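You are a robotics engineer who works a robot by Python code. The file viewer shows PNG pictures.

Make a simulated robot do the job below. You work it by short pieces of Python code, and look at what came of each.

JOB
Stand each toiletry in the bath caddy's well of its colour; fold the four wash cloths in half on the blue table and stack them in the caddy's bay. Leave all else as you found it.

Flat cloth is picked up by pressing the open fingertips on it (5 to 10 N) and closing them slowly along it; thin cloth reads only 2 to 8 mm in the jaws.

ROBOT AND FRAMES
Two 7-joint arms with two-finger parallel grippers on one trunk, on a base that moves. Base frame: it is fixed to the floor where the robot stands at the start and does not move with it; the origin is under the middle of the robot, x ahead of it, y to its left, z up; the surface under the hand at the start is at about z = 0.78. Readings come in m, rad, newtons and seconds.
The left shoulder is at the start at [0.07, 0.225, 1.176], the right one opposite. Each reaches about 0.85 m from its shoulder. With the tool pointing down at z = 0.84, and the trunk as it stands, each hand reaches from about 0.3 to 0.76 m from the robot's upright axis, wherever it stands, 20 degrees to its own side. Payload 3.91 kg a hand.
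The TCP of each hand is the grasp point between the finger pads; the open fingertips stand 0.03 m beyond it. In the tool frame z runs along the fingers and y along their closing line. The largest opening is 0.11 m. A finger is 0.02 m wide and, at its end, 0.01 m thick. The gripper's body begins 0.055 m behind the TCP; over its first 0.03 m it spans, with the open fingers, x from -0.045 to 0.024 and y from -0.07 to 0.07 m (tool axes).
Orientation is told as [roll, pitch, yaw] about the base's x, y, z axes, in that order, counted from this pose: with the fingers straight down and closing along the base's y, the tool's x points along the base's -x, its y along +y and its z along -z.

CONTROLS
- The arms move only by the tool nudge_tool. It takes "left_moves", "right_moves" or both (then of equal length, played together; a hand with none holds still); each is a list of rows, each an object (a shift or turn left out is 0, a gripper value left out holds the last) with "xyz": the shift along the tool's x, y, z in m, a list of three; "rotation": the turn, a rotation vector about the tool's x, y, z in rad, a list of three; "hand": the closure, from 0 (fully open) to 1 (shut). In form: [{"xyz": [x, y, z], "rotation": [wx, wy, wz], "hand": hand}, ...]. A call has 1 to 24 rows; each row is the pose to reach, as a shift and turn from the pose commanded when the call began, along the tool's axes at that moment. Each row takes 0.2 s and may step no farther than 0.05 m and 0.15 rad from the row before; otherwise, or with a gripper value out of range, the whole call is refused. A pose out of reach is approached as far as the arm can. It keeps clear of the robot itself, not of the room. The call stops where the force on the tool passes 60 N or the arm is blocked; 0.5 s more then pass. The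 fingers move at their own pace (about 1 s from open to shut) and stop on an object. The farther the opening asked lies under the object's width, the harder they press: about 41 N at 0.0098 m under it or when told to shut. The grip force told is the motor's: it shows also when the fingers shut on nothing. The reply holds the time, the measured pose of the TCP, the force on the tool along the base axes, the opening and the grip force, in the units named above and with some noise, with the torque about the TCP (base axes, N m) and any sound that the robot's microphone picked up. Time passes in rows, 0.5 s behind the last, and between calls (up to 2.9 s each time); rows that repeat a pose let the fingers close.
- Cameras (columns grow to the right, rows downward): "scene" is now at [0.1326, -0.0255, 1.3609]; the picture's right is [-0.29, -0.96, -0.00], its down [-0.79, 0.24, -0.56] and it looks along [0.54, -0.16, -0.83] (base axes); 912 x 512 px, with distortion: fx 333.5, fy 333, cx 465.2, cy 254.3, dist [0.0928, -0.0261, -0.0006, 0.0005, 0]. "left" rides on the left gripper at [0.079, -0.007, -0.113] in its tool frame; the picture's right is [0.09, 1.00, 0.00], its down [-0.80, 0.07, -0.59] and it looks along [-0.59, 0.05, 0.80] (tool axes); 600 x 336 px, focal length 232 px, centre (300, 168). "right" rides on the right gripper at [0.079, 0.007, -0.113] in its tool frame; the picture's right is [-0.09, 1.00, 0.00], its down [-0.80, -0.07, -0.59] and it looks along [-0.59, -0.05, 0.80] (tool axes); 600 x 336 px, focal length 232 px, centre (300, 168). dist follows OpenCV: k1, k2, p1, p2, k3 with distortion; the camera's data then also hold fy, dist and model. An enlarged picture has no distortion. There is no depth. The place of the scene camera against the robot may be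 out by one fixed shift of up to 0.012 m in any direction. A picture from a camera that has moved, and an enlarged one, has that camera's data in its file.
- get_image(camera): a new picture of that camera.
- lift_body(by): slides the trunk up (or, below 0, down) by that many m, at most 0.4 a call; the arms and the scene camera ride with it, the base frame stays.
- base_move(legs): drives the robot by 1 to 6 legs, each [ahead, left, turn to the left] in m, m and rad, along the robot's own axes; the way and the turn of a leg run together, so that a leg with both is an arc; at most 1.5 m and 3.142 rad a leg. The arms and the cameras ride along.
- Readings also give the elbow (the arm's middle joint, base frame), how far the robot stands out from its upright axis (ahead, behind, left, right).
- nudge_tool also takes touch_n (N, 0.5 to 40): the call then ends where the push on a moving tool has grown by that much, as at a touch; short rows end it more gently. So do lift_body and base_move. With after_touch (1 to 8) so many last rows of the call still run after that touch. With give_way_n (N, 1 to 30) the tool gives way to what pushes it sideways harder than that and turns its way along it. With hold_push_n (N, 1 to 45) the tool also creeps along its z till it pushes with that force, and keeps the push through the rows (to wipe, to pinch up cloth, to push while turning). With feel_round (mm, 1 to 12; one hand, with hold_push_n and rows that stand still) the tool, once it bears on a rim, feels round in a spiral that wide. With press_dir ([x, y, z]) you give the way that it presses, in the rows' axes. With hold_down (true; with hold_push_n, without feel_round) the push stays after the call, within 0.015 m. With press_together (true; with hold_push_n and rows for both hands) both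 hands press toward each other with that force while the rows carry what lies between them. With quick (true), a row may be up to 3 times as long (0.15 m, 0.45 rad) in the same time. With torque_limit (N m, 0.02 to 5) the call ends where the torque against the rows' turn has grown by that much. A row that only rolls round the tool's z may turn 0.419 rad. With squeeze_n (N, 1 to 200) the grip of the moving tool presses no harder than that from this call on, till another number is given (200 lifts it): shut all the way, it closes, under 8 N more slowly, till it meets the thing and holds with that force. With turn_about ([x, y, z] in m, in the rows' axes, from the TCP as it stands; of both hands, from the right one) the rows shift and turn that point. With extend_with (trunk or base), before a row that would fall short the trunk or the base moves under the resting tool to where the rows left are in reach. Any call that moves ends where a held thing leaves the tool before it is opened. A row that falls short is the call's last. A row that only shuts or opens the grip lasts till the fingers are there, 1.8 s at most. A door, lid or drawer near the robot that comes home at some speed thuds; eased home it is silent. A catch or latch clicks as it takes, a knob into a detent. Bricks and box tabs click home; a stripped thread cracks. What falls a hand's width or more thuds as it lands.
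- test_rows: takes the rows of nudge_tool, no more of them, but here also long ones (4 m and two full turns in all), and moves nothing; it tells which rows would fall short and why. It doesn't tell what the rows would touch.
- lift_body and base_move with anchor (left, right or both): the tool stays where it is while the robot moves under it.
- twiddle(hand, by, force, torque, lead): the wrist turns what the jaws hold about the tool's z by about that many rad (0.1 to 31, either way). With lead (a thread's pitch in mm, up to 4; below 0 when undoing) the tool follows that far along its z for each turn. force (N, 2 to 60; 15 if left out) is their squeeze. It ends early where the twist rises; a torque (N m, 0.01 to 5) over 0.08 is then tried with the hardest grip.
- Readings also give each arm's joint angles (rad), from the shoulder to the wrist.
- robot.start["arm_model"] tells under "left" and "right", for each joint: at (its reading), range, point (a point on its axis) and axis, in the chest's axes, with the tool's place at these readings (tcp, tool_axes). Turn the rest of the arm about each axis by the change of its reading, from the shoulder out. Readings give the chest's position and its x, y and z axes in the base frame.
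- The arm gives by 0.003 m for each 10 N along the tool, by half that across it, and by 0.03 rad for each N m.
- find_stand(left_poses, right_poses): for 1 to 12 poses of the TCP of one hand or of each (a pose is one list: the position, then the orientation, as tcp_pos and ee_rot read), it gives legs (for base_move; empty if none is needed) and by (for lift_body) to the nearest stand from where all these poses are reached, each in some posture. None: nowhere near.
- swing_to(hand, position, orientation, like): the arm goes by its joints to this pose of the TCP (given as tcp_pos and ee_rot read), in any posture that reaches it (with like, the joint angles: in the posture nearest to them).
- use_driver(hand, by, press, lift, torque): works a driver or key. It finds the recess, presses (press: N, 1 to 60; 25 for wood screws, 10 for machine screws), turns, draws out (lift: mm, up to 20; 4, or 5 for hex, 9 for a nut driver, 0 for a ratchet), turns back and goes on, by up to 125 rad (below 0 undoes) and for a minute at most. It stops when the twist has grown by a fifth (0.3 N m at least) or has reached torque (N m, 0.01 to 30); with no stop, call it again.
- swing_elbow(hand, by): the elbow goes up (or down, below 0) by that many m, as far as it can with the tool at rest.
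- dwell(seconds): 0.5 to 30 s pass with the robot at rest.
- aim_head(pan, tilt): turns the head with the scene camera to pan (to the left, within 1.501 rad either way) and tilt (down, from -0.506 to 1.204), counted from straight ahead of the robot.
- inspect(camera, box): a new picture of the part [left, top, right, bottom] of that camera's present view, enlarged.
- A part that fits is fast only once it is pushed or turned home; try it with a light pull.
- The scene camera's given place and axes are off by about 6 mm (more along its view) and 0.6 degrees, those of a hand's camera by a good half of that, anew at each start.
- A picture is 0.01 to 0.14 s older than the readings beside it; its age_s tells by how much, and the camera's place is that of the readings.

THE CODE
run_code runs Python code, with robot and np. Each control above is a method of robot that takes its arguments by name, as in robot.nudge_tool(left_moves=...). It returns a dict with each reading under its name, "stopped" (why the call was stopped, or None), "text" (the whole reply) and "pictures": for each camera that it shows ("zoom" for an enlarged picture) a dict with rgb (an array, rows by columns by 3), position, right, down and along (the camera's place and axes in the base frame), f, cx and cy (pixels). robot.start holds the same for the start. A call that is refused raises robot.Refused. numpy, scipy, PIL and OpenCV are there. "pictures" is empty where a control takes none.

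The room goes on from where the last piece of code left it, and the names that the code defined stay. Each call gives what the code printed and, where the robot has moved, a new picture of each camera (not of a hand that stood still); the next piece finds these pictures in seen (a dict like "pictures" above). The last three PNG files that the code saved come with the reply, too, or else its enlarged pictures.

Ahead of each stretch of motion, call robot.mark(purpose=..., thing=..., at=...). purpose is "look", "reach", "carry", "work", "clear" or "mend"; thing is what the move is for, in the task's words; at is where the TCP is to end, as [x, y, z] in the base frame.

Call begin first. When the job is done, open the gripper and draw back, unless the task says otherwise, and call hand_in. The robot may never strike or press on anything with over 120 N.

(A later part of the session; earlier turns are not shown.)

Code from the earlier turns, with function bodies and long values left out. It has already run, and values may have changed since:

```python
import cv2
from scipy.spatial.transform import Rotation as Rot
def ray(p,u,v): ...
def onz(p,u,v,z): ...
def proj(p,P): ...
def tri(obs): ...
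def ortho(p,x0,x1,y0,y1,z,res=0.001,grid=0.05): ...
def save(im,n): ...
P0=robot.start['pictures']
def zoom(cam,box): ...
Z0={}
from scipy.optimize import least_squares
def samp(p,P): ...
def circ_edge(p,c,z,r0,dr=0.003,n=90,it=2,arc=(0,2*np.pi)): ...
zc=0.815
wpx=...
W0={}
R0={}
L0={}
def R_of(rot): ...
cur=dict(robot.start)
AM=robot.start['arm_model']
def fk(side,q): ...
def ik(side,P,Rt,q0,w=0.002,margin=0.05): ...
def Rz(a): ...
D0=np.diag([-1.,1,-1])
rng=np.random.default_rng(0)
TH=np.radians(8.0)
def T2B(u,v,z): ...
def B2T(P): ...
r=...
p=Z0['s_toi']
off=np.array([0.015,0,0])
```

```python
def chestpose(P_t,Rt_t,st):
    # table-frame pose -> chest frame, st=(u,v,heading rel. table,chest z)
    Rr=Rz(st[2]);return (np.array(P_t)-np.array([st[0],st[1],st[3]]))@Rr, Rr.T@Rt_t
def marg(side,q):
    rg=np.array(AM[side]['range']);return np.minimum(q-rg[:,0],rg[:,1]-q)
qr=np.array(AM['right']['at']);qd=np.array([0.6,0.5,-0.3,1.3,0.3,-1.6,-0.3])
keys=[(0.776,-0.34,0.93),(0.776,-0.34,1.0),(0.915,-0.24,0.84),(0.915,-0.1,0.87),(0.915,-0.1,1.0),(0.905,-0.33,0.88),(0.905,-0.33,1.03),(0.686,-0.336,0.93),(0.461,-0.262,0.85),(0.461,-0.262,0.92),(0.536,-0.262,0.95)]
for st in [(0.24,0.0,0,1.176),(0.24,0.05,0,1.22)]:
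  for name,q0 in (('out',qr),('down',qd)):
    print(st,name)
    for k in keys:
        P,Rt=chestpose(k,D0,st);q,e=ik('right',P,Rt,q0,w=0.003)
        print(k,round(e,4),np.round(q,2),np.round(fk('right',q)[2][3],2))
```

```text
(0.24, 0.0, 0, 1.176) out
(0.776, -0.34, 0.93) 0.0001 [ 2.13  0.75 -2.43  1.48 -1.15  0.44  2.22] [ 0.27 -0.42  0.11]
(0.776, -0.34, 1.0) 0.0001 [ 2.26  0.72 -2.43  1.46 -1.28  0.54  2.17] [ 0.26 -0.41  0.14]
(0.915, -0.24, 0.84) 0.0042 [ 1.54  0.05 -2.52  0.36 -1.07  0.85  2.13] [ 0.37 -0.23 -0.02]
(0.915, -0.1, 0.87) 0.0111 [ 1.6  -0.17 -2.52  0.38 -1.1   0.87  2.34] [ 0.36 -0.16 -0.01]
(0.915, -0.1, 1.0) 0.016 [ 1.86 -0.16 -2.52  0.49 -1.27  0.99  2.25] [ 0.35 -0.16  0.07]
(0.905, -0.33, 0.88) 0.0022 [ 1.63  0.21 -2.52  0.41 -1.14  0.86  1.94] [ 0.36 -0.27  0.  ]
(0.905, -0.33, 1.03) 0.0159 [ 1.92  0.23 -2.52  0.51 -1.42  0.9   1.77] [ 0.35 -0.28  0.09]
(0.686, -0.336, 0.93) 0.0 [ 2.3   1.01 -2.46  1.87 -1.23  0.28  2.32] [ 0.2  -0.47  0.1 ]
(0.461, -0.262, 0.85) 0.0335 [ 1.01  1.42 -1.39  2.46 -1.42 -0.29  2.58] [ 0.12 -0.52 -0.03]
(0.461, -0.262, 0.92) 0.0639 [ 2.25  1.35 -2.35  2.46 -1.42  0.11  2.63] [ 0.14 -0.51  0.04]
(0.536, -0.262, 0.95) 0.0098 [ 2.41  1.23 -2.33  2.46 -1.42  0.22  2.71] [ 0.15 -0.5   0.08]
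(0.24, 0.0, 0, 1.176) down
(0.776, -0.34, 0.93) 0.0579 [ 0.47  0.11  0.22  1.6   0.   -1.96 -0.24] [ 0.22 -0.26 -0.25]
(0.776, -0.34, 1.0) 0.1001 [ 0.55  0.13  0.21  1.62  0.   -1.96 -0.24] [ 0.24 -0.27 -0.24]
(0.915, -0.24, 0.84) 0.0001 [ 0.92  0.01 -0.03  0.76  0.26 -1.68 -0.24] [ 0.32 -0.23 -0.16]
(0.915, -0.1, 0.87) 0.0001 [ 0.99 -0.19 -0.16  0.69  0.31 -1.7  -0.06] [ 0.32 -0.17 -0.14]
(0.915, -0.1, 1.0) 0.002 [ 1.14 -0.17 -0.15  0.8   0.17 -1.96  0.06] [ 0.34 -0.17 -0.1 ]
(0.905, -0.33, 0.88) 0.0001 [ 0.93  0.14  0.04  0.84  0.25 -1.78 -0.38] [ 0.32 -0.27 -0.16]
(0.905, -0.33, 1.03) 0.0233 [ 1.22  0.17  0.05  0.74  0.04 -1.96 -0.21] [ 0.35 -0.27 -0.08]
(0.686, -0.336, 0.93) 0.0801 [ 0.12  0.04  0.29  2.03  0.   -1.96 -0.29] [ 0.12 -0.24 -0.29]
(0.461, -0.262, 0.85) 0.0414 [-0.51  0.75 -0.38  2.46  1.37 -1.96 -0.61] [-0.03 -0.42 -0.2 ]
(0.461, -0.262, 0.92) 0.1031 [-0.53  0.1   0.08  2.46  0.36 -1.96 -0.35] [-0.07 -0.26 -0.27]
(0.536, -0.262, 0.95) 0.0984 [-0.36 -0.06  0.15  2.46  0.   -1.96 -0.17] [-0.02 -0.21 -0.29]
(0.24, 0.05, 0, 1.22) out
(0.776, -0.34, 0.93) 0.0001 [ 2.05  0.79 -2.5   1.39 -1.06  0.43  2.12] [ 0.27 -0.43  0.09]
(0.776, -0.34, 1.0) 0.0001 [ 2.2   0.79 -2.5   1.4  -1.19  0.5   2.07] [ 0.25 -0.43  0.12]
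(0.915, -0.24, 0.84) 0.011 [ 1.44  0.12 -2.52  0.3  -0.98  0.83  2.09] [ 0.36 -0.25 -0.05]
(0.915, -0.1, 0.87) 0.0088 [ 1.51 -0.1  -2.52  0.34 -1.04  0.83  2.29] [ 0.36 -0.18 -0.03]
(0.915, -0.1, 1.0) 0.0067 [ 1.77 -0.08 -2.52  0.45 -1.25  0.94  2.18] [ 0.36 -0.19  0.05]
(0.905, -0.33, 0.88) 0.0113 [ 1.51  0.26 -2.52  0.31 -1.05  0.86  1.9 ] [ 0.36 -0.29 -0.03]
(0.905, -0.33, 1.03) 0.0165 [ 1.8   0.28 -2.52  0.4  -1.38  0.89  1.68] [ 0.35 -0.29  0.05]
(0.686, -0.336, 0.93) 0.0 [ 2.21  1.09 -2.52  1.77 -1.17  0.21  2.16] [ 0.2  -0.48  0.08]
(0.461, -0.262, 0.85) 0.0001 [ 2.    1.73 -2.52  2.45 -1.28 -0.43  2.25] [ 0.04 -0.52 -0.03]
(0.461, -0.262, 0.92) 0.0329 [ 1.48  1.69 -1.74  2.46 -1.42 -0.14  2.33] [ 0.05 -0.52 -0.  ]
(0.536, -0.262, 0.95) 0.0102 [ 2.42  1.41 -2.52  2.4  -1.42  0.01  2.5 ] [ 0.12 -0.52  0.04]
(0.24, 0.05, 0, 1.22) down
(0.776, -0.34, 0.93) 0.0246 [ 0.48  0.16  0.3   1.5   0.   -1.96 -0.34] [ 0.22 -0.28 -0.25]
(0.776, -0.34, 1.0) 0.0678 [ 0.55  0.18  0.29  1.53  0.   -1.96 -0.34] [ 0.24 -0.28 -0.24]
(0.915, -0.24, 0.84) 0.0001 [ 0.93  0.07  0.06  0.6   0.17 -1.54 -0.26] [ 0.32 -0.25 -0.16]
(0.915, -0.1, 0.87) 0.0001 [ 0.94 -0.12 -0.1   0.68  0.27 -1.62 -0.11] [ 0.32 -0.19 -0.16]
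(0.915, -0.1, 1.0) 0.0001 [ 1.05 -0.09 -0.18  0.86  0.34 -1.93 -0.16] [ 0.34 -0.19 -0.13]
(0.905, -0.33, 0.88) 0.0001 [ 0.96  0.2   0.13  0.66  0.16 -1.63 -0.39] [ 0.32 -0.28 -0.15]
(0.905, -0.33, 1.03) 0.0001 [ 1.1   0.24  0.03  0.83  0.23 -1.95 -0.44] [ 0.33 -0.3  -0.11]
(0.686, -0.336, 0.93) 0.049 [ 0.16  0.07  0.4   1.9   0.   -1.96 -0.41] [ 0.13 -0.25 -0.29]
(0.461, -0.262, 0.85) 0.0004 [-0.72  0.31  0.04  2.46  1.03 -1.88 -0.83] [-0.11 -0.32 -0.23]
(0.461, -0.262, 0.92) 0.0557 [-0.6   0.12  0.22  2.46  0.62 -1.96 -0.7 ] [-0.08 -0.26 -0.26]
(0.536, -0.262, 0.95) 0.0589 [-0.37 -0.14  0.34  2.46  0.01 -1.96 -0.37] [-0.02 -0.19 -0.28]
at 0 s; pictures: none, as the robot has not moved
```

```python
import time
def rodr(a,t):
    K=np.array([[0,-a[2],a[1]],[a[2],0,-a[0]],[-a[1],a[0],0]]);return np.eye(3)+np.sin(t)*K+(1-np.cos(t))*K@K
_AM={s:dict(ax=[np.array(a)/np.linalg.norm(a) for a in AM[s]['axis']],pt=[np.array(a) for a in AM[s]['point']],at=np.array(AM[s]['at']),tcp=np.array(AM[s]['tcp']),ta=np.array(AM[s]['tool_axes']).T,rg=np.array(AM[s]['range'])) for s in ('left','right')}
def fk(side,q):
    m=_AM[side];Rm=np.eye(3);t=np.zeros(3);pts=np.zeros((7,3));axs=np.zeros((7,3))
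    for i in range(7):
        a=m['ax'][i];pt=m['pt'][i]
        pts[i]=Rm@pt+t;axs[i]=Rm@a
        Ri=rodr(a,q[i]-m['at'][i])
        t=t+Rm@(pt-Ri@pt);Rm=Rm@Ri
    return Rm@m['tcp']+t,Rm@m['ta'],pts,axs
def rv(Rm):
    w=np.array([Rm[2,1]-Rm[1,2],Rm[0,2]-Rm[2,0],Rm[1,0]-Rm[0,1]])/2;s=np.linalg.norm(w);c=(np.trace(Rm)-1)/2
    return w*(np.arctan2(s,c)/s) if s>1e-9 else w
def ik(side,P,Rt,q0,margin=0.08,n=60,**kw):
    rg=_AM[side]['rg'];lo=rg[:,0]+margin;hi=rg[:,1]-margin;q=np.clip(np.array(q0,float),lo,hi)
    for it in range(n):
        p,Rm,pts,axs=fk(side,q)
        e=np.r_[P-p,0.3*rv(Rt@Rm.T)];en=np.linalg.norm(e)
        if en<2e-4: break
        J=np.vstack([np.cross(axs,p-pts).T,0.3*axs.T]);act=np.ones(7,bool)
        for k in range(3):
            Ja=J*act;dq=Ja.T@np.linalg.solve(Ja@Ja.T+(1e-5+0.02*en)*np.eye(6),e)
            bad=((q<=lo+1e-9)&(dq<0))|((q>=hi-1e-9)&(dq>0))
            if not bad.any(): break
            act&=~bad
        dq*=min(1,0.3/max(1e-9,np.abs(dq).max()));q=np.clip(q+dq,lo,hi)
    return q,en
keys=[(0.776,-0.34,0.99),(0.915,-0.24,0.845),(0.915,-0.13,0.87),(0.905,-0.33,0.88),(0.905,-0.33,0.92),(0.461,-0.262,0.85),(0.461,-0.262,0.90),(0.536,-0.262,0.93)]
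t0=time.time();out=[]
for u0 in (0.22,0.25,0.28):
  for v0 in (0.0,0.06,0.12):
    for h in (-0.2,0,0.2,0.4):
      for z in (1.15,1.21,1.27):
        es=[]
        for k in keys:
            best=9
            for yaw in (0,0.7):
                P,Rt=chestpose(k,Rz(yaw)@D0,(u0,v0,h,z));q,e=ik('right',P,Rt,qr,n=30);best=min(best,e)
                if best<1e-3: break
            es.append(best)
        out.append((sum(es),u0,v0,h,z,np.round(es,3)))
out.sort(key=lambda x:x[0]);print(time.time()-t0)
for o in out[:25]: print(o)
p=P0['scene']
for z in (0.2,0.3,0.4): print(z,[np.round(onz(p,u,v,z)[:2],3) for u,v in ((467,440),(418,457),(383,500),(512,452),(545,485))])
```

```text
5.288594484329224
(np.float64(0.00014806700002507355), 0.25, 0.12, 0.4, 1.27, array([0., 0., 0., 0., 0., 0., 0., 0.]))
(np.float64(0.00028926598301150697), 0.25, 0.12, 0.2, 1.27, array([0., 0., 0., 0., 0., 0., 0., 0.]))
(np.float64(0.00032635986547432835), 0.28, 0.12, 0.4, 1.27, array([0., 0., 0., 0., 0., 0., 0., 0.]))
(np.float64(0.0074783465313263105), 0.28, 0.12, 0, 1.27, array([0.   , 0.   , 0.   , 0.006, 0.001, 0.   , 0.   , 0.   ]))
(np.float64(0.008723071170800921), 0.28, 0.12, 0.2, 1.27, array([0.009, 0.   , 0.   , 0.   , 0.   , 0.   , 0.   , 0.   ]))
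(np.float64(0.016281510585909854), 0.22, 0.06, 0.2, 1.27, array([0.   , 0.004, 0.   , 0.006, 0.002, 0.   , 0.004, 0.   ]))
(np.float64(0.017093162286531176), 0.25, 0.06, 0.2, 1.27, array([0.   , 0.   , 0.   , 0.   , 0.   , 0.   , 0.017, 0.   ]))
(np.float64(0.019512511371420856), 0.28, 0.06, 0, 1.27, array([0.   , 0.   , 0.   , 0.   , 0.   , 0.   , 0.019, 0.   ]))
(np.float64(0.023123385233191424), 0.28, 0.12, 0, 1.21, array([0.   , 0.   , 0.   , 0.   , 0.   , 0.   , 0.023, 0.   ]))
(np.float64(0.02695797467935245), 0.22, 0.0, 0.2, 1.27, array([0.   , 0.   , 0.   , 0.   , 0.   , 0.   , 0.027, 0.   ]))
(np.float64(0.031048412069302526), 0.25, 0.06, 0.4, 1.27, array([0.   , 0.   , 0.   , 0.   , 0.   , 0.   , 0.025, 0.006]))
(np.float64(0.0328838435468987), 0.22, 0.12, 0.4, 1.27, array([0.033, 0.   , 0.   , 0.   , 0.   , 0.   , 0.   , 0.   ]))
(np.float64(0.04208310123650283), 0.28, 0.06, 0.2, 1.27, array([0.   , 0.   , 0.   , 0.   , 0.   , 0.   , 0.028, 0.014]))
(np.float64(0.04275444242480291), 0.22, 0.06, 0.4, 1.27, array([0.031, 0.   , 0.   , 0.   , 0.   , 0.   , 0.012, 0.   ]))
(np.float64(0.047493293172289355), 0.25, 0.12, 0.2, 1.21, array([0.03 , 0.   , 0.   , 0.   , 0.   , 0.   , 0.017, 0.   ]))
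(np.float64(0.053316284192727485), 0.22, 0.06, 0.2, 1.21, array([0.002, 0.   , 0.   , 0.001, 0.001, 0.01 , 0.038, 0.002]))
(np.float64(0.054527164919592294), 0.28, 0.06, 0.4, 1.27, array([0.   , 0.   , 0.   , 0.   , 0.   , 0.   , 0.034, 0.02 ]))
(np.float64(0.056069086201336035), 0.25, 0.0, 0, 1.27, array([0.   , 0.013, 0.015, 0.003, 0.   , 0.   , 0.025, 0.   ]))
(np.float64(0.05659014920397544), 0.25, 0.06, 0, 1.27, array([0.   , 0.014, 0.008, 0.019, 0.01 , 0.   , 0.005, 0.   ]))
(np.float64(0.06028573579101768), 0.28, 0.0, 0, 1.27, array([0.   , 0.   , 0.   , 0.   , 0.   , 0.004, 0.042, 0.013]))
(np.float64(0.060983758196383735), 0.22, 0.12, 0.2, 1.21, array([0.012, 0.005, 0.   , 0.02 , 0.02 , 0.   , 0.004, 0.   ]))
(np.float64(0.06502195700395326), 0.25, 0.0, 0.2, 1.27, array([0.   , 0.   , 0.   , 0.   , 0.   , 0.007, 0.043, 0.015]))
(np.float64(0.06834509839126378), 0.22, 0.12, 0.2, 1.27, array([0.   , 0.012, 0.   , 0.02 , 0.037, 0.   , 0.   , 0.   ]))
(np.float64(0.07083303784140707), 0.22, 0.0, 0.4, 1.27, array([0.02 , 0.   , 0.   , 0.   , 0.   , 0.003, 0.034, 0.014]))
(np.float64(0.08519199291767728), 0.25, 0.12, 0, 1.27, array([0.   , 0.023, 0.007, 0.029, 0.025, 0.   , 0.   , 0.   ]))
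0.2 [array([ 0.24 , -0.063]), array([0.241, 0.086]), array([0.175, 0.197]), array([ 0.174, -0.181]), array([ 0.077, -0.24 ])]
0.3 [array([ 0.23 , -0.059]), array([0.232, 0.077]), array([0.171, 0.177]), array([ 0.17 , -0.167]), array([ 0.082, -0.222])]
0.4 [array([ 0.221, -0.056]), array([0.223, 0.067]), array([0.168, 0.158]), array([ 0.167, -0.154]), array([ 0.087, -0.203])]
at 0 s; pictures: none, as the robot has not moved
```

```python
def path_ik(side,wps,st,q0,verbose=True):
    q=np.array(q0,float);worst=0
    P0_,R0_,_,_=fk(side,q)
    for (k,yaw) in wps:
        P,Rt=chestpose(k,Rz(yaw)@D0,st);w=rv(Rt@R0_.T);n=max(2,int(np.linalg.norm(P-P0_)/0.03),int(np.linalg.norm(w)/0.15));em=0
        for s in np.linspace(0,1,n+1)[1:]:
            q,e=ik(side,P0_+(P-P0_)*s,Rot.from_rotvec(w*s).as_matrix()@R0_,q,n=25);em=max(em,e)
        P0_,R0_=P,Rt;worst=max(worst,em)
        if verbose: print(k,yaw,round(em,4),np.round(q,2),np.round(fk(side,q)[2][3],2))
    return worst
wps=[((0.776,-0.34,0.99),0),((0.776,-0.34,0.925),0),((0.686,-0.336,0.98),0),((0.915,-0.24,0.93),0),((0.915,-0.24,0.845),0),((0.915,-0.24,0.92),0),((0.461,-0.336,0.91),0),((0.461,-0.262,0.9),0),((0.461,-0.262,0.85),0),((0.905,-0.33,0.95),0),((0.905,-0.33,0.88),0),((0.536,-0.336,0.95),0),((0.915,-0.1,0.95),0),((0.915,-0.1,0.86),0),((0.536,-0.262,0.93),0)]
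for st in [(0.25,0.10,0.2,1.29),(0.26,0.08,0.2,1.32)]:
    print(st);path_ik('right',wps,st,qr)
    pts=fk('left',AM['left']['at'])[2];print('left pts v',np.round((pts@Rz(st[2]).T)[:,1]+st[1],2))
```

```text
(0.25, 0.1, 0.2, 1.29)
(0.776, -0.34, 0.99) 0 0.0073 [ 2.18  1.29 -2.48  1.43 -1.27  0.2   1.86] [ 0.15 -0.51  0.04]
(0.776, -0.34, 0.925) 0 0.0001 [ 1.97  1.24 -2.48  1.38 -1.06  0.22  1.91] [ 0.17 -0.5   0.03]
(0.686, -0.336, 0.98) 0 0.0002 [ 1.21  1.66 -1.39  1.77 -1.39 -0.    1.88] [ 0.06 -0.52  0.01]
(0.915, -0.24, 0.93) 0 0.0011 [ 1.63  0.66 -2.33  0.75 -1.06  0.55  1.99] [ 0.31 -0.39  0.  ]
(0.915, -0.24, 0.845) 0 0.0 [ 1.37  0.52 -2.36  0.48 -0.89  0.65  2.04] [ 0.33 -0.36 -0.06]
(0.915, -0.24, 0.92) 0 0.0002 [ 1.6   0.65 -2.32  0.72 -1.05  0.54  1.99] [ 0.31 -0.39 -0.01]
(0.461, -0.336, 0.91) 0 0.0 [ 1.73  2.47 -2.08  2.21 -1.31 -0.34  1.5 ] [-0.15 -0.42 -0.04]
(0.461, -0.262, 0.9) 0 0.0001 [ 1.77  2.42 -2.25  2.37 -1.29 -0.49  1.71] [-0.14 -0.43 -0.05]
(0.461, -0.262, 0.85) 0 0.0 [ 1.83  2.39 -2.45  2.24 -1.11 -0.57  1.57] [-0.13 -0.44 -0.07]
(0.905, -0.33, 0.95) 0 0.0001 [ 1.65  0.72 -2.49  0.63 -1.03  0.71  1.85] [ 0.3  -0.41  0.01]
(0.905, -0.33, 0.88) 0 0.0002 [ 1.42  0.63 -2.48  0.44 -0.86  0.79  1.94] [ 0.31 -0.39 -0.05]
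(0.536, -0.336, 0.95) 0 0.0001 [ 1.67  2.17 -1.91  2.16 -1.39 -0.19  1.75] [-0.09 -0.48 -0.02]
(0.915, -0.1, 0.95) 0 0.0001 [ 1.6   0.53 -2.02  0.84 -1.25  0.3   2.13] [ 0.33 -0.36  0.  ]
(0.915, -0.1, 0.86) 0 0.0001 [ 1.4   0.41 -2.07  0.62 -1.1   0.35  2.1 ] [ 0.34 -0.33 -0.05]
(0.536, -0.262, 0.93) 0 0.0001 [ 1.54  2.02 -1.97  2.31 -1.24 -0.27  2.02] [-0.05 -0.5  -0.  ]
left pts v [0.27 0.34 0.35 0.38 0.21 0.2  0.2 ]
(0.26, 0.08, 0.2, 1.32)
(0.776, -0.34, 0.99) 0 0.0002 [ 2.11  1.3  -2.49  1.5  -1.19  0.17  1.94] [ 0.15 -0.51  0.03]
(0.776, -0.34, 0.925) 0 0.0 [ 1.89  1.23 -2.49  1.43 -0.98  0.19  1.98] [ 0.18 -0.5   0.02]
(0.686, -0.336, 0.98) 0 0.0001 [ 2.13  1.69 -2.33  1.81 -1.39 -0.11  1.9 ] [ 0.06 -0.52 -0.02]
(0.915, -0.24, 0.93) 0 0.0001 [ 1.62  0.65 -2.38  0.85 -0.95  0.52  2.12] [ 0.31 -0.39 -0.  ]
(0.915, -0.24, 0.845) 0 0.0 [ 1.35  0.51 -2.4   0.56 -0.79  0.61  2.16] [ 0.32 -0.36 -0.07]
(0.915, -0.24, 0.92) 0 0.0 [ 1.59  0.64 -2.38  0.82 -0.94  0.52  2.12] [ 0.31 -0.39 -0.01]
(0.461, -0.336, 0.91) 0 0.0 [ 1.69  2.45 -2.21  2.22 -1.15 -0.4   1.48] [-0.15 -0.43 -0.04]
(0.461, -0.262, 0.9) 0 0.0001 [ 1.75  2.38 -2.41  2.35 -1.11 -0.58  1.66] [-0.14 -0.44 -0.05]
(0.461, -0.262, 0.85) 0 0.0 [ 1.41  1.94 -2.48  2.23 -0.6  -0.51  1.75] [-0.03 -0.51  0.  ]
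(0.905, -0.33, 0.95) 0 0.0002 [ 1.56  0.77 -2.23  0.66 -1.11  0.5   1.79] [ 0.29 -0.42 -0.01]
(0.905, -0.33, 0.88) 0 0.0 [ 1.34  0.63 -2.27  0.42 -0.96  0.63  1.84] [ 0.31 -0.39 -0.07]
(0.536, -0.336, 0.95) 0 0.0 [ 1.52  2.13 -1.97  2.19 -1.19 -0.23  1.79] [-0.08 -0.49 -0.  ]
(0.915, -0.1, 0.95) 0 0.0001 [ 1.53  0.51 -1.98  0.87 -1.22  0.25  2.18] [ 0.34 -0.35 -0.02]
(0.915, -0.1, 0.86) 0 0.0002 [ 1.34  0.37 -2.04  0.59 -1.06  0.31  2.13] [ 0.34 -0.31 -0.07]
(0.536, -0.262, 0.93) 0 0.0001 [ 1.4   1.93 -2.01  2.31 -1.06 -0.35  2.05] [-0.02 -0.51  0.01]
left pts v [0.25 0.32 0.33 0.36 0.19 0.18 0.18]
at 0 s; pictures: none, as the robot has not moved
```

```python
LOG=[]
def upd(r,show=True):
    global cur
    cur=dict(cur);cur.update({k:v for k,v in r.items() if k!='pictures'});LOG.append(cur)
    if show:
        print('t',cur['clock'],'stopped',r.get('stopped'))
        for s in ('left','right'):
            print(' ',s,'T',np.round(B2T(cur[s+'_tcp_pos']),4),'rot',cur[s+'_ee_rot'],'F',cur[s+'_ft_force'],'gap',cur[s+'_finger_gap'],'grip',cur[s+'_grip_force'],'elbT',np.round(B2T(cur[s+'_elbow']),2),'q',np.round(cur[s+'_joint angles'],2))
    return r
def leg_to(u,v,h):
    x,y,hd=cur['robot x, y, heading'];d=(T2B(u,v,0)-np.array([x,y,0]))@Rz(hd);t=h+TH-hd
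    V=np.eye(2) if abs(t)<1e-4 else np.array([[np.sin(t),-(1-np.cos(t))],[1-np.cos(t),np.sin(t)]])/t
    a=np.linalg.solve(V,d[:2]);return [float(a[0]),float(a[1]),float(t)]
robot.mark(purpose='reach',thing='toiletries',at=[0.72,-0.02,1.13])
r=upd(robot.lift_body(by=0.14))
Z1={'scene':robot.get_image(camera='scene')['pictures']['scene']}
lg=leg_to(0.25,0.08,0.2);print(lg)
r=upd(robot.base_move(legs=[lg]));print(r['text'])
```

```text
t 2.3 stopped None
  left T [ 0.3754 -0.0286  1.1614] rot [0.002, 0.002, 0.002] F [1.1, -0.1, -0.5] gap 0.1099 grip 0.0 elbT [0.24 0.21 1.58] q [ 2.7   0.1  -2.34  2.1  -0.52  0.72 -2.76]
  right T [ 0.3651 -0.3574  1.1333] rot [0.002, 0.003, -0.002] F [0.1, -1.1, 0.4] gap 0.1099 grip 0.1 elbT [ 0.11 -0.5   1.43] q [ 2.48  1.05 -2.38  2.08 -1.4   0.37  2.46]
[0.25335336650577645, 0.07656743008866355, 0.3396263401595464]
t 5.0 stopped None
  left T [0.6156 0.1813 1.1614] rot [0.002, 0.003, 0.34] F [0.2, 0.1, 0.2] gap 0.1099 grip 0.0 elbT [0.41 0.36 1.58] q [ 2.7   0.1  -2.34  2.1  -0.52  0.73 -2.76]
  right T [ 0.7155 -0.1322  1.1336] rot [0.002, 0.005, 0.339] F [-1.2, 0.4, 1.7] gap 0.1099 grip 0.0 elbT [ 0.52 -0.35  1.43] q [ 2.48  1.05 -2.38  2.08 -1.4   0.37  2.46]
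clock: 5.0
left_tcp_pos: [0.5844, 0.2652, 1.1614]
left_ee_rot: [0.002, 0.003, 0.34]
left_ft_force: [0.2, 0.1, 0.2]
left_torque: [-0.22, 0.03, 0.08]
left_finger_gap: 0.1099
left_grip_force: 0.0
left_joint angles: [2.704, 0.098, -2.335, 2.098, -0.515, 0.726, -2.763]
left_elbow: [0.356, 0.413, 1.582]
right_tcp_pos: [0.7269, -0.0313, 1.1336]
right_ee_rot: [0.002, 0.005, 0.339]
right_ft_force: [-1.2, 0.4, 1.7]
right_torque: [0.05, -0.2, 0.09]
right_finger_gap: 0.1099
right_grip_force: 0.0
right_joint angles: [2.482, 1.049, -2.377, 2.075, -1.396, 0.368, 2.456]
right_elbow: [0.566, -0.274, 1.435]
trunk travel left (down, up): [-0.811, 0.129]
robot x, y, heading: [0.2367, 0.1159, 0.34]
stands out: [0.47, 0.26, 0.32, 0.56]
chest position: [0.243, 0.1178, 1.3157]
chest axes: [[0.9432, 0.3323, -0.0043], [-0.3323, 0.9432, 0.0009], [0.0043, 0.0005, 1.0]]
head pan, tilt: [-0.293, 0.972]
at 5 s; pictures: scene, right, left
```

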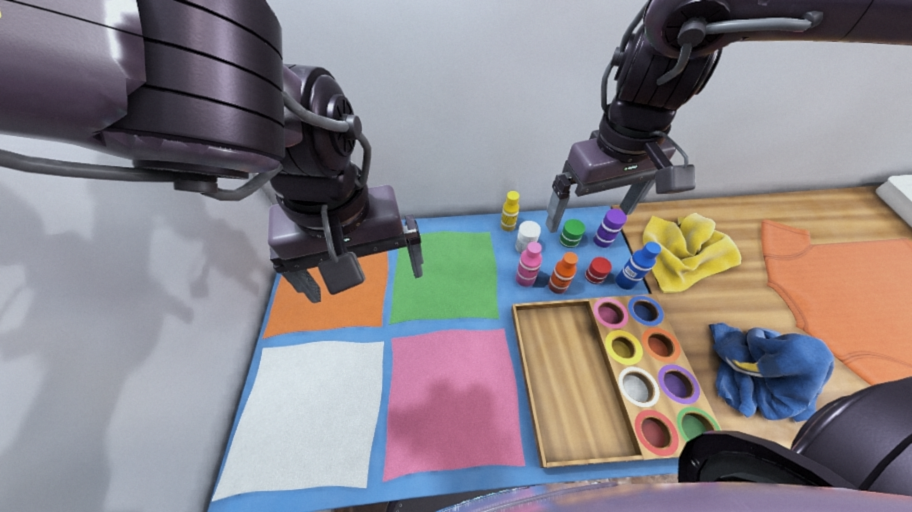

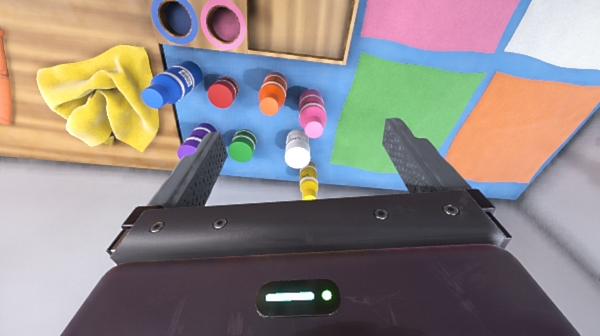

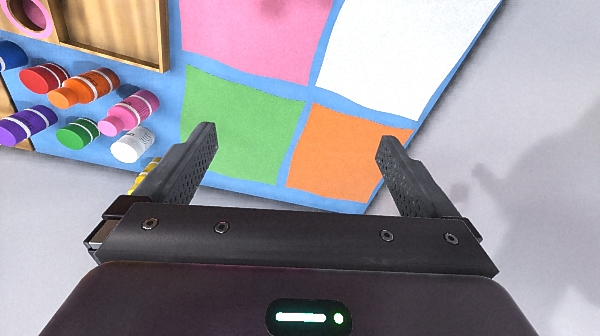

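```python
P2=dict(seen)
Z2={}
Z2['s_toi']=zoom('scene',[480,185,680,300])
Z2['s_wells']=zoom('scene',[490,285,790,470])
Z2['s_cloth']=zoom('scene',[190,220,560,510])
Z2['r_toi']=zoom('right',[130,55,360,205])
Z2['r_wells']=zoom('right',[140,0,360,80])
Z2['r_cloth']=zoom('right',[320,0,600,210])
Z2['l_toi']=zoom('left',[0,40,220,200])
Z2['l_wells']=zoom('left',[0,0,200,110])
Z2['l_cloth']=zoom('left',[160,0,520,220])
save(Z2['s_toi']['rgb'],'a.png');save(cv2.resize(Z2['r_toi']['rgb'],None,fx=1.5,fy=1.5,interpolation=cv2.INTER_CUBIC),'b.png');save(cv2.resize(Z2['l_toi']['rgb'],None,fx=1.5,fy=1.5,interpolation=cv2.INTER_CUBIC),'c.png')
```

```text
at 5 s; pictures: a.png, b.png, c.png
```

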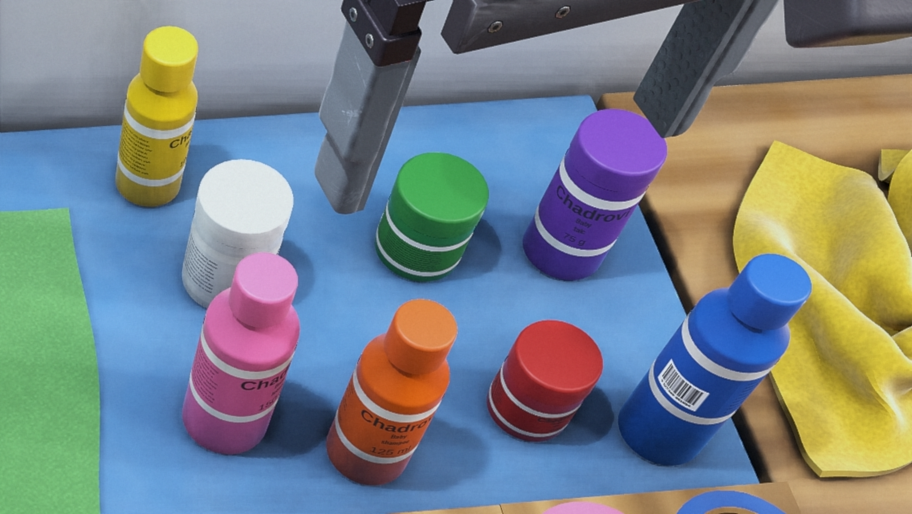

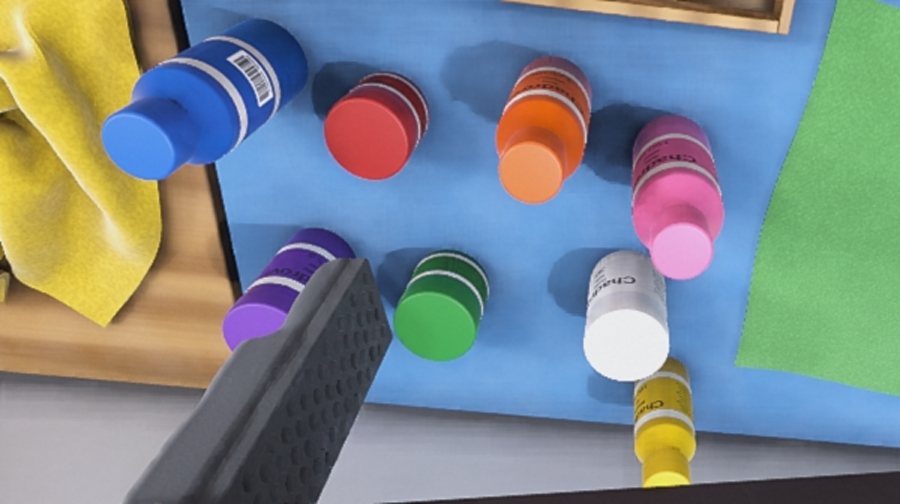

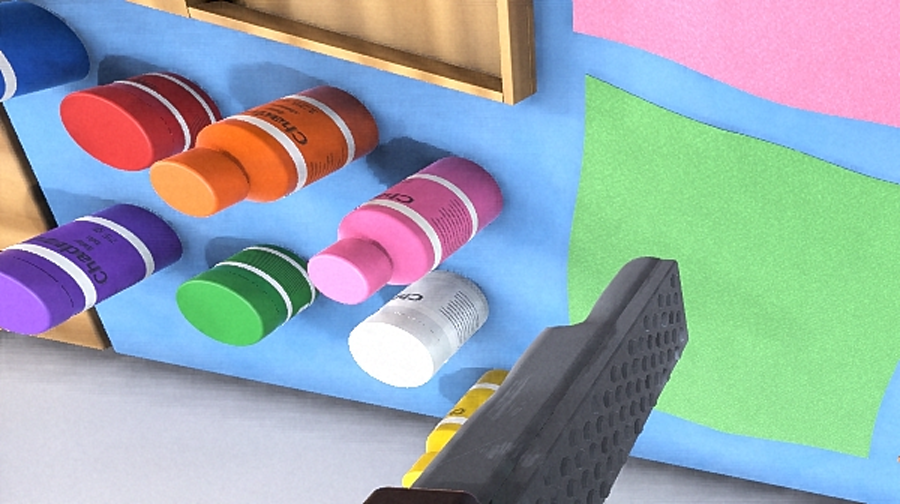

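```python
OBS=[]  # (cam,pic,name,u,v,sigma px)
def add(cam,p,name,u,v,s=1.0): OBS.append((cam,p,name,float(u),float(v),s))
def addring(cam,p,k,c0,z=0.817,dr=0.004,minq=0.6,show=True):
    o=circ_edge(p,c0,z,0.0352,dr=dr,it=3)
    if show: print(cam,k,np.round(B2T(o[0]),4),round(o[1],4),round(o[3],2))
    if o[3]>=minq: add(cam,p,'w_'+k,*proj(p,o[0])[0],0.5)
for k in W0: add('scene',Z0['s_wells'],'w_'+k,*proj(Z0['s_wells'],W0[k])[0],0.5)
for k in R0: add('right',Z0['r_wells'],'w_'+k,*proj(Z0['r_wells'],R0[k])[0],0.5)
for k in L0: add('left',Z0['l_wells'],'w_'+k,*proj(Z0['l_wells'],L0[k])[0],0.5)
for k,(u,v) in {'pink':(611,312),'blue':(646,311),'yellow':(623,347),'orange':(660,345),'white':(638,386),'purple':(678,384),'red':(656,432)}.items():
    addring('scene',Z2['s_wells'],k,onz(P2['scene'],u,v,0.817))
for k,(u,v) in {'pink':(223,23),'blue':(175,18)}.items():
    addring('right',Z2['r_wells'],k,onz(P2['right'],u,v,0.817))
for k,(u,v) in {'yellow':(170,46),'white':(245,196),'green':(442,187),'purple':(622,143),'pink':(266,278),'orange':(425,324),'red':(558,355),'blue':(777,280)}.items(): add('scene',Z2['s_toi'],'t_'+k,u,v,1.5)
for k,(u,v) in {'orange':(287,246),'red':(490,302),'blue':(638,115),'green':(347,181),'purple':(506,74)}.items(): add('scene',Z0['s_toi'],'t_'+k,u,v,1.5)
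for k,(u,v) in {'white':(627,345),'green':(435,324),'pink':(681,250),'orange':(531,171),'red':(367,137),'blue':(139,143)}.items(): add('right',Z2['r_toi'],'t_'+k,u/1.5-1/6,v/1.5-1/6,1.0)
for k,(u,v) in {'white':(391,355),'green':(220,314),'pink':(338,278),'orange':(183,189),'red':(107,132)}.items(): add('left',Z2['l_toi'],'t_'+k,u/1.5-1/6,v/1.5-1/6,1.2)
Z2['r_f1']=zoom('right',[170,110,270,180]);Z2['r_f2']=zoom('right',[350,100,450,170])
Z2['l_f1']=zoom('left',[160,105,260,175]);Z2['l_f2']=zoom('left',[340,115,440,185])
def toolpose(side,c=None):
    c=c or cur;return np.array(c[side+'_tcp_pos']),R_of(c[side+'_ee_rot'])
ims=[]
for s,ks in (('right',('r_f1','r_f2')),('left',('l_f1','l_f2'))):
    P,Rm=toolpose(s);row=[]
    for k,sg in zip(ks,(-1,1)):
        im=Z2[k]['rgb'].copy()
        pts=np.array([[0.01,sg*0.055,0.03],[-0.01,sg*0.055,0.03],[-0.01,sg*0.065,0.03],[0.01,sg*0.065,0.03]])
        uv=proj(Z2[k],P+pts@Rm.T);cv2.polylines(im,[np.round(uv*16).astype(np.int32)],True,(255,0,0),1,cv2.LINE_AA,4)
        for x in (0.01,-0.01):
            uv=proj(Z2[k],P+np.array([[x,sg*0.055,0.03],[x,sg*0.055,-0.02]])@Rm.T);cv2.polylines(im,[np.round(uv*16).astype(np.int32)],False,(255,255,0),1,cv2.LINE_AA,4)
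        row.append(im)
    ims.append(np.hstack(row))
save(np.vstack(ims),'a.png')
```

```text
scene pink [ 0.6665 -0.2588  0.817 ] 0.0356 0.93
scene blue [ 0.666 -0.334  0.817] 0.0355 0.98
scene yellow [ 0.5912 -0.2584  0.817 ] 0.0356 1.0
scene orange [ 0.5907 -0.3336  0.817 ] 0.0355 0.96
scene white [ 0.5158 -0.258   0.817 ] 0.0357 0.98
scene purple [ 0.5152 -0.3332  0.817 ] 0.0355 1.0
scene red [ 0.4404 -0.2575  0.817 ] 0.0355 1.0
right pink [ 0.6858 -0.2583  0.817 ] 0.0352 0.88
right blue [ 0.6858 -0.3326  0.817 ] 0.035 0.73
at 5 s; pictures: a.png
```

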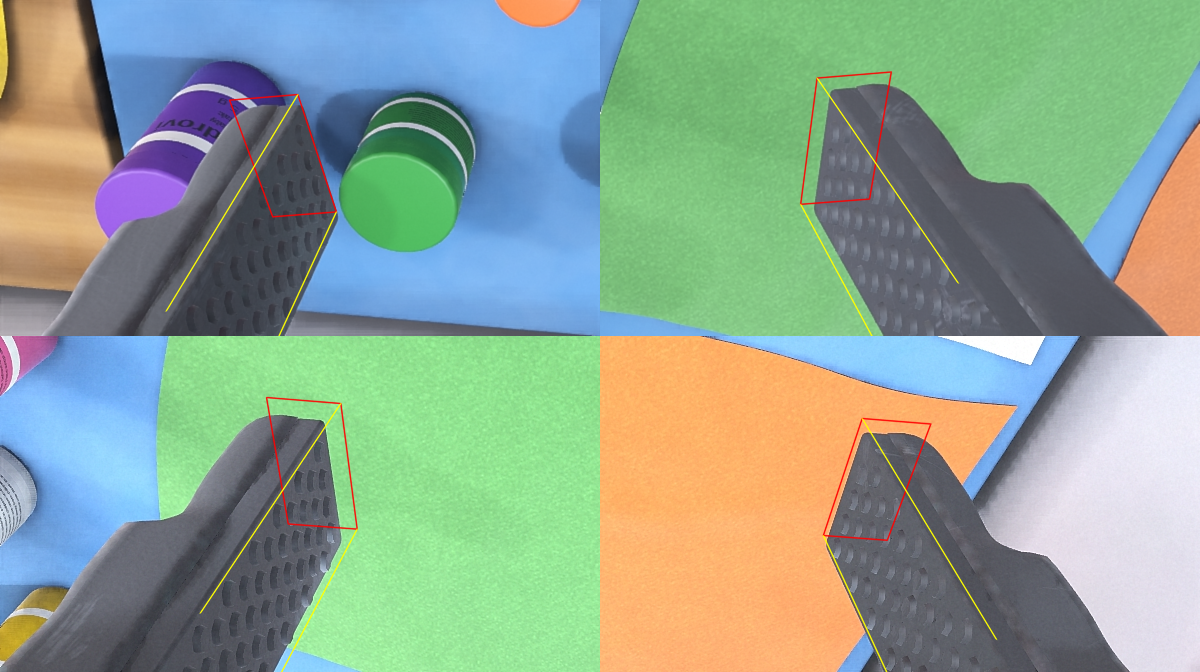

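```python
FO=[]
for s,k,sg,nr,fr in (('right','r_f1',-1,(301,106),(337,215)),('right','r_f2',1,(233,89),(215,212)),('left','l_f1',-1,(323,85),(341,205)),('left','l_f2',1,(262,98),(226,207))):
    P,Rm=toolpose(s)
    FO.append((s,Z2[k],P,Rm,1,sg,nr));FO.append((s,Z2[k],P,Rm,-1,sg,fr))
CAL={c:np.zeros(6) for c in ('scene','left','right')}
def corr(cam,p,x=None):
    x=CAL[cam] if x is None else x
    A=np.array([p['right'],p['down'],p['along']]).T
    U,_,Vt=np.linalg.svd(A);A=U@Vt
    A2=A@Rot.from_rotvec(x[3:]).as_matrix();q=dict(p)
    q['position']=np.array(p['position'])+A@x[:3];q['right'],q['down'],q['along']=A2.T
    return q
WIJ={'red':(0,0),'green':(0,1),'white':(1,0),'purple':(1,1),'yellow':(2,0),'orange':(2,1),'pink':(3,0),'blue':(3,1)}
def wellpos(g,k):
    i,j=WIJ[k];return np.array([g[0],g[1],g[2]])+Rz(g[3])@np.array([i*g[4],-j*g[4],0])
PT={}
def BA(show=True):
    global G
    names=sorted({o[2] for o in OBS if not o[2].startswith('w_')});names=[n for n in names if sum(o[2]==n for o in OBS)>1]
    pics=[]
    for o in OBS:
        key=(o[0],tuple(np.round(o[1]['position'],3)))
        if key not in pics: pics.append(key)
    x0=np.r_[CAL['scene'],CAL['left'],CAL['right'],0.491,-0.195,0.817,TH,0.075,0.0092,0.03,np.zeros(6*len(pics))]
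    n0=len(x0)
    for n in names: x0=np.r_[x0,tri([(o[1],o[3],o[4]) for o in OBS if o[2]==n])[0]]
    ci={'scene':0,'left':6,'right':12}
    pi=[pics.index((o[0],tuple(np.round(o[1]['position'],3)))) for o in OBS]
    def f(x):
        res=[];cache={}
        for o,j in zip(OBS,pi):
            cam,p,n,u,v,s=o
            if n.startswith('w_'): X=wellpos(x[18:23],n[2:])
            elif n in names: i=n0+3*names.index(n);X=x[i:i+3]
            else: continue
            if id(p) not in cache: cache[id(p)]=corr(cam,p,x[ci[cam]:ci[cam]+6]+x[25+6*j:31+6*j])
            res+=list((proj(cache[id(p)],X)[0]-(u,v))/s)
        for s,p,P,Rm,sx,sg,uv in FO:
            res+=list((proj(corr(s,p,x[ci[s]:ci[s]+6]),P+Rm@np.array([sx*x[23],sg*0.055,x[24]]))[0]-uv)/2.5)
        res+=list(x[0:3]/0.009)+list(x[3:6]/0.008)
        for i in (6,12): res+=list(x[i:i+3]/0.0025)+list(x[i+3:i+6]/0.005)
        res+=[(x[22]-0.075)/0.0005,(x[23]-0.0095)/0.001,(x[24]-0.03)/0.001]
        res+=list(x[25:n0]/np.tile([.0007]*3+[.0012]*3,len(pics)))
        return np.array(res)
    o=least_squares(f,x0,x_scale=0.001,loss='soft_l1',f_scale=2,max_nfev=25);x=o.x
    for c,i in ci.items(): CAL[c]=x[i:i+6]
    G=x[18:23]
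    for i,n in enumerate(names): PT[n]=x[n0+3*i:n0+3*i+3]
    if show:
        print('rms',np.sqrt(np.mean(o.fun**2)),'max',np.abs(o.fun).max());print(CAL,G,np.degrees(G[3]),x[23:25])
        for k in WIJ: print(k,'well',np.round(B2T(wellpos(G,k)),4),'top',np.round(B2T(PT.get('t_'+k,np.zeros(3))),4))
BA()
```

```text
rms 0.40300711290928776 max 1.8821133942265362
{'scene': array([ 0.001 , -0.008 ,  0.0169,  0.0025, -0.0027, -0.0101]), 'left': array([ 0.0007, -0.0019,  0.0028, -0.0005,  0.0012,  0.0047]), 'right': array([-0.001 , -0.0005,  0.0019,  0.0032, -0.0012, -0.0038])} [ 0.4925 -0.1956  0.8114  0.1435  0.0752] 8.223254227117737 [0.0094 0.0291]
red well [ 0.4605 -0.2623  0.8114] top [ 0.7944 -0.2696  0.8328]
green well [ 0.4608 -0.3374  0.8114] top [ 0.9068 -0.2369  0.837 ]
white well [ 0.5357 -0.262   0.8114] top [ 0.8945 -0.1189  0.8569]
purple well [ 0.536  -0.3371  0.8114] top [ 0.8976 -0.3218  0.8782]
yellow well [ 0.6108 -0.2617  0.8114] top [0. 0. 0.]
orange well [ 0.6111 -0.3368  0.8114] top [ 0.7756 -0.1749  0.9026]
pink well [ 0.686  -0.2614  0.8114] top [ 0.8025 -0.1023  0.9111]
blue well [ 0.6863 -0.3365  0.8114] top [ 0.7738 -0.337   0.9228]
at 5 s; pictures: none, as the robot has not moved
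```

```python
RT=Rz(TH)
def ori(yaw=0,pitch=0,roll=0):
    # table-frame tool orientation: pitch>0 fingers point toward +u, roll>0 fingers point toward +v
    return Rot.from_euler('y',-pitch).as_matrix()@Rot.from_euler('x',roll).as_matrix()@Rz(yaw)@D0
CMD={}
def sync(side,keepR=False):
    P,Rm=toolpose(side);CMD[side]=[B2T(P),CMD[side][1] if keepR else RT.T@Rm,CMD[side][2] if side in CMD else 0.0]
sync('left');sync('right')
def H(gap): return float(np.clip(1-gap/0.11,0,1))
def dense(side,wps,blend):
    # wps: list of (P,R or None,hand or None)
    P=[CMD[side][0]];Rs=[CMD[side][1]];Hs=[CMD[side][2]]
    for w in wps:
        w=list(w)+[None]*(3-len(w))
        P.append(np.array(w[0],float) if w[0] is not None else P[-1]);Rs.append(Rs[-1] if w[1] is None else w[1]);Hs.append(Hs[-1] if w[2] is None else w[2])
    n=len(P)-1;N=60;ts=np.linspace(0,n,n*N+1);out=[]
    L=[max(1e-9,np.linalg.norm(P[i+1]-P[i])) for i in range(n)]
    def lin(t):
        i=min(int(t),n-1);s=t-i;return P[i]+(P[i+1]-P[i])*s
    for t in ts:
        i=min(int(t),n-1);s=t-i;p=lin(t);k=int(round(t))
        if 0<k<n:
            a=min(0.5,blend/L[k-1]);b=min(0.5,blend/L[k])
            if k-a<t<k+b:
                w=0.5*(t-k+a)/a if t<k else 0.5+0.5*(t-k)/b
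                p=(1-w)**2*lin(k-a)+2*w*(1-w)*P[k]+w*w*lin(k+b)
        Rm=Rot.from_rotvec(Rot.from_matrix(Rs[i+1]@Rs[i].T).as_rotvec()*s).as_matrix()@Rs[i]
        out.append((p,Rm,Hs[i]+(Hs[i+1]-Hs[i])*s))
    return out
def plan(wd,step=0.04,rstep=0.12,blend=0.04,hold=0,acc=2.0):
    D={s:dense(s,w,blend) for s,w in wd.items()};m=len(next(iter(D.values())))
    c=np.zeros(m-1)
    for d in D.values():
        c=np.maximum(c,[max(np.linalg.norm(d[i+1][0]-d[i][0])/step,np.linalg.norm(rv(d[i+1][1]@d[i][1].T))/rstep,1e-5) for i in range(m-1)])
    S=np.r_[0,np.cumsum(c)];n=int(np.ceil(S[-1]+acc));n=max(n,1)
    v=np.minimum(1,np.minimum(np.arange(n)+0.7,n-np.arange(n)-0.5)/max(acc,1e-6));sv=np.cumsum(v)/v.sum()*S[-1]
    ti=np.interp(sv,S,np.arange(m));poses={}
    for s,d in D.items():
        L=[]
        for t in ti:
            i=min(int(t),m-2);f=t-i
            L.append((d[i][0]*(1-f)+d[i+1][0]*f,Rot.from_rotvec(rv(d[i+1][1]@d[i][1].T)*f).as_matrix()@d[i][1],d[i][2]*(1-f)+d[i+1][2]*f))
        poses[s]=L+[L[-1]]*hold
    return poses
def torows(side,L):
    P0_,R0_,_=CMD[side]
    return [{'xyz':[float(a) for a in R0_.T@(p-P0_)],'rotation':[float(a) for a in Rot.from_matrix(R0_.T@Rm).as_rotvec()],'hand':float(np.clip(h,0,1))} for p,Rm,h in L]
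def run(poses,show=True,**kw):
    n=len(next(iter(poses.values())));r=None
    for a in range(0,n,24):
        part={s:L[a:a+24] for s,L in poses.items()}
        r=robot.nudge_tool(**{s+'_moves':torows(s,L) for s,L in part.items()},**kw);upd(r,False)
        for s,L in part.items():
            CMD[s]=[L[-1][0].copy(),L[-1][1].copy(),L[-1][2]]
        if r['stopped']: break
    if show: rep(r,poses.keys())
    return r
def rep(r,sides):
    ex=[l for l in r['text'].split('\n') if not l.startswith(('left_','right_','clock','trunk','robot x','stands','chest','head'))]
    print('t',cur['clock'],'stopped',r.get('stopped'),ex,'chest z',cur['chest position'][2])
    for s in sides:
        P,Rm=toolpose(s);P=B2T(P)
        print(' ',s,'T',P,'err mm',np.round((P-CMD[s][0])*1000,1),'rerr',np.round(rv(RT.T@Rm@CMD[s][1].T),3),'F',cur[s+'_ft_force'],'gap',cur[s+'_finger_gap'],'grip',cur[s+'_grip_force'],'elb',np.round(B2T(cur[s+'_elbow']),2),'q',np.round(cur[s+'_joint angles'],2))
def test(wd):
    rows={}
    for s,w in wd.items():
        L=[];Rm=CMD[s][1]
        for x in w:
            if len(x)>1 and x[1] is not None: Rm=x[1]
            L.append((np.array(x[0],float),Rm,0))
        rows[s+'_moves']=torows(s,L)
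    print(robot.test_rows(**rows)['text'])
def mark(purpose,thing,P): robot.mark(purpose=purpose,thing=thing,at=[float(x) for x in RT@np.array(P,float)])
ps=corr('scene',Z2['s_toi'])
for k in ('blue','pink','orange','red','green','white','purple'):
    t=PT['t_'+k];print(k,circ_edge(ps,t,t[2]-0.001,0.013 if k in('blue','pink','orange') else 0.021,dr=0.003,arc=(-1.9,1.0))[1:])
b=onz(ps,150,206,.777);d=b-ps['position'];d[2]=0;d/=np.linalg.norm(d);c=b+d*0.017
o,dd=ray(ps,170,46);t=((c-o)[:2]@dd[:2])/(dd[:2]@dd[:2]);PT['t_yellow']=o+t*dd;print('yellow',B2T(PT['t_yellow']))
print('back edge',B2T(onz(ps,0,132,.777)),B2T(onz(ps,590,97,.777)))
# well depth from the far floor edge
pw=corr('scene',Z0['s_wells'])
for k,rad,(u,v) in (('white',.0242,(406,284)),('green',.0242,(613,342)),('red',.0216,(473,398))):
    c=wellpos(G,k);o,dd=ray(pw,u,v);ts=np.linspace(0.5,0.9,4000);X=o+ts[:,None]*dd;i=np.where(np.linalg.norm(X[:,:2]-c[:2],axis=1)<rad)[0][-1];print(k,'floor z',X[i,2])
E=ori()
test({'right':[((0.774,-0.337,0.975),E),((0.774,-0.337,0.93),),((0.686,-0.337,0.98),),((0.794,-0.27,0.95),),((0.794,-0.27,0.84),),((0.46,-0.262,0.89),),((0.46,-0.262,0.845),),((0.907,-0.237,0.92),),((0.907,-0.237,0.845),),((0.46,-0.337,0.92),),((0.898,-0.322,0.95),),((0.898,-0.322,0.885),),((0.975,-0.07,0.95),),((0.975,-0.07,0.885),)]})
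```

```text
blue (np.float64(0.014773378971411668), 9.984040032707999e-05, 1.0)
pink (np.float64(0.014843706151883128), 0.00010621670227764675, 1.0)
orange (np.float64(0.014655228083257017), 0.00012511144419842437, 1.0)
red (np.float64(0.02229583483364821), 9.190711722316912e-05, 1.0)
green (np.float64(0.02227209833964847), 0.00011002265849669769, 0.8777777777777778)
white (np.float64(0.022606574022188516), 0.00012686411776833412, 0.8222222222222222)
purple (np.float64(0.022794642551622807), 0.000142002847558359, 0.8333333333333334)
yellow [ 0.9712 -0.0838  0.8961]
back edge [1.0198 0.0017 0.777 ] [ 1.0188 -0.3786  0.777 ]
white floor z 0.789305195738024
green floor z 0.7902748914087557
red floor z 0.7891666500320035
right hand would fall short: row 13, 14 (row 13: joint 3 at its end (1 is at the shoulder); short by 0.012 m and 0.0 rad; another posture of the arm reaches the last pose; with extend_with the robot looks for a place from which the rows are in reach)
at 5 s; pictures: scene
```

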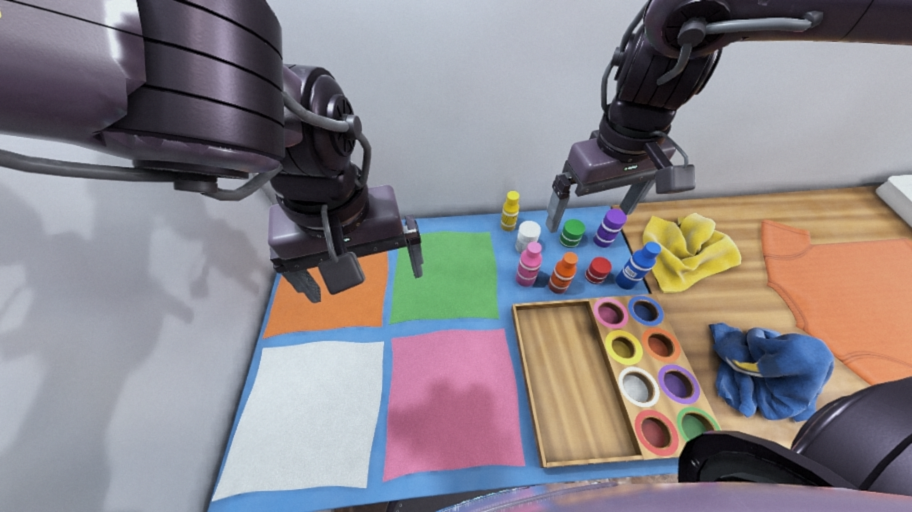

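```python
TOP={k:B2T(PT['t_'+k]) for k in WIJ}
t=TOP['blue'];tgt=t+[0,0,0.052]
mark('reach','blue bottle',t+[0,0,0.008])
r=run(plan({'right':[(t+[-0.005,0.03,0.10],E,H(0.07)),(tgt,E,H(0.06))]}))
print(r['pictures'].keys())
def handzoom(side,box=(190,60,410,205)):
    return zoom(side,box)
def draw(cam,p,items,scale=1.5):
    im=cv2.resize(p['rgb'],None,fx=scale,fy=scale,interpolation=cv2.INTER_CUBIC);q=corr(cam,p)
    for c,rad in items:
        th=np.linspace(0,2*np.pi,36,endpoint=False);P=(np.array(c)+np.stack([rad*np.cos(th),rad*np.sin(th),0*th],1))@RT.T
        for u,v in (proj(q,P)+0.5)*scale-0.5:
            if abs(u)<5000 and abs(v)<5000: cv2.circle(im,(int(round(u*8)),int(round(v*8))),10,(255,0,0),-1,cv2.LINE_AA,3)
    return im
z=handzoom('right');save(draw('right',z,[(t,0.0148)]),'a.png')
print(B2T(circ_edge(corr('right',z),RT@t,t[2]-0.001,0.0148)[0]))
```

```text
t 8.3 stopped None ["right joints allow a turn about the tool's z of: [1.047, -4.887]"] chest z 1.317
  right T [ 0.7719 -0.3367  0.9764] err mm [-1.9  0.3  1.6] rerr [-0.004 -0.002  0.   ] F [-0.2, -0.6, 1.6] gap 0.0588 grip 0.0 elb [ 0.5  -0.39  1.33] q [ 1.89  1.35 -2.21  1.5  -1.25  0.08  1.91]
dict_keys([])
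[ 0.7751 -0.338   0.9218]
at 8 s; pictures: scene, right, a.png
```

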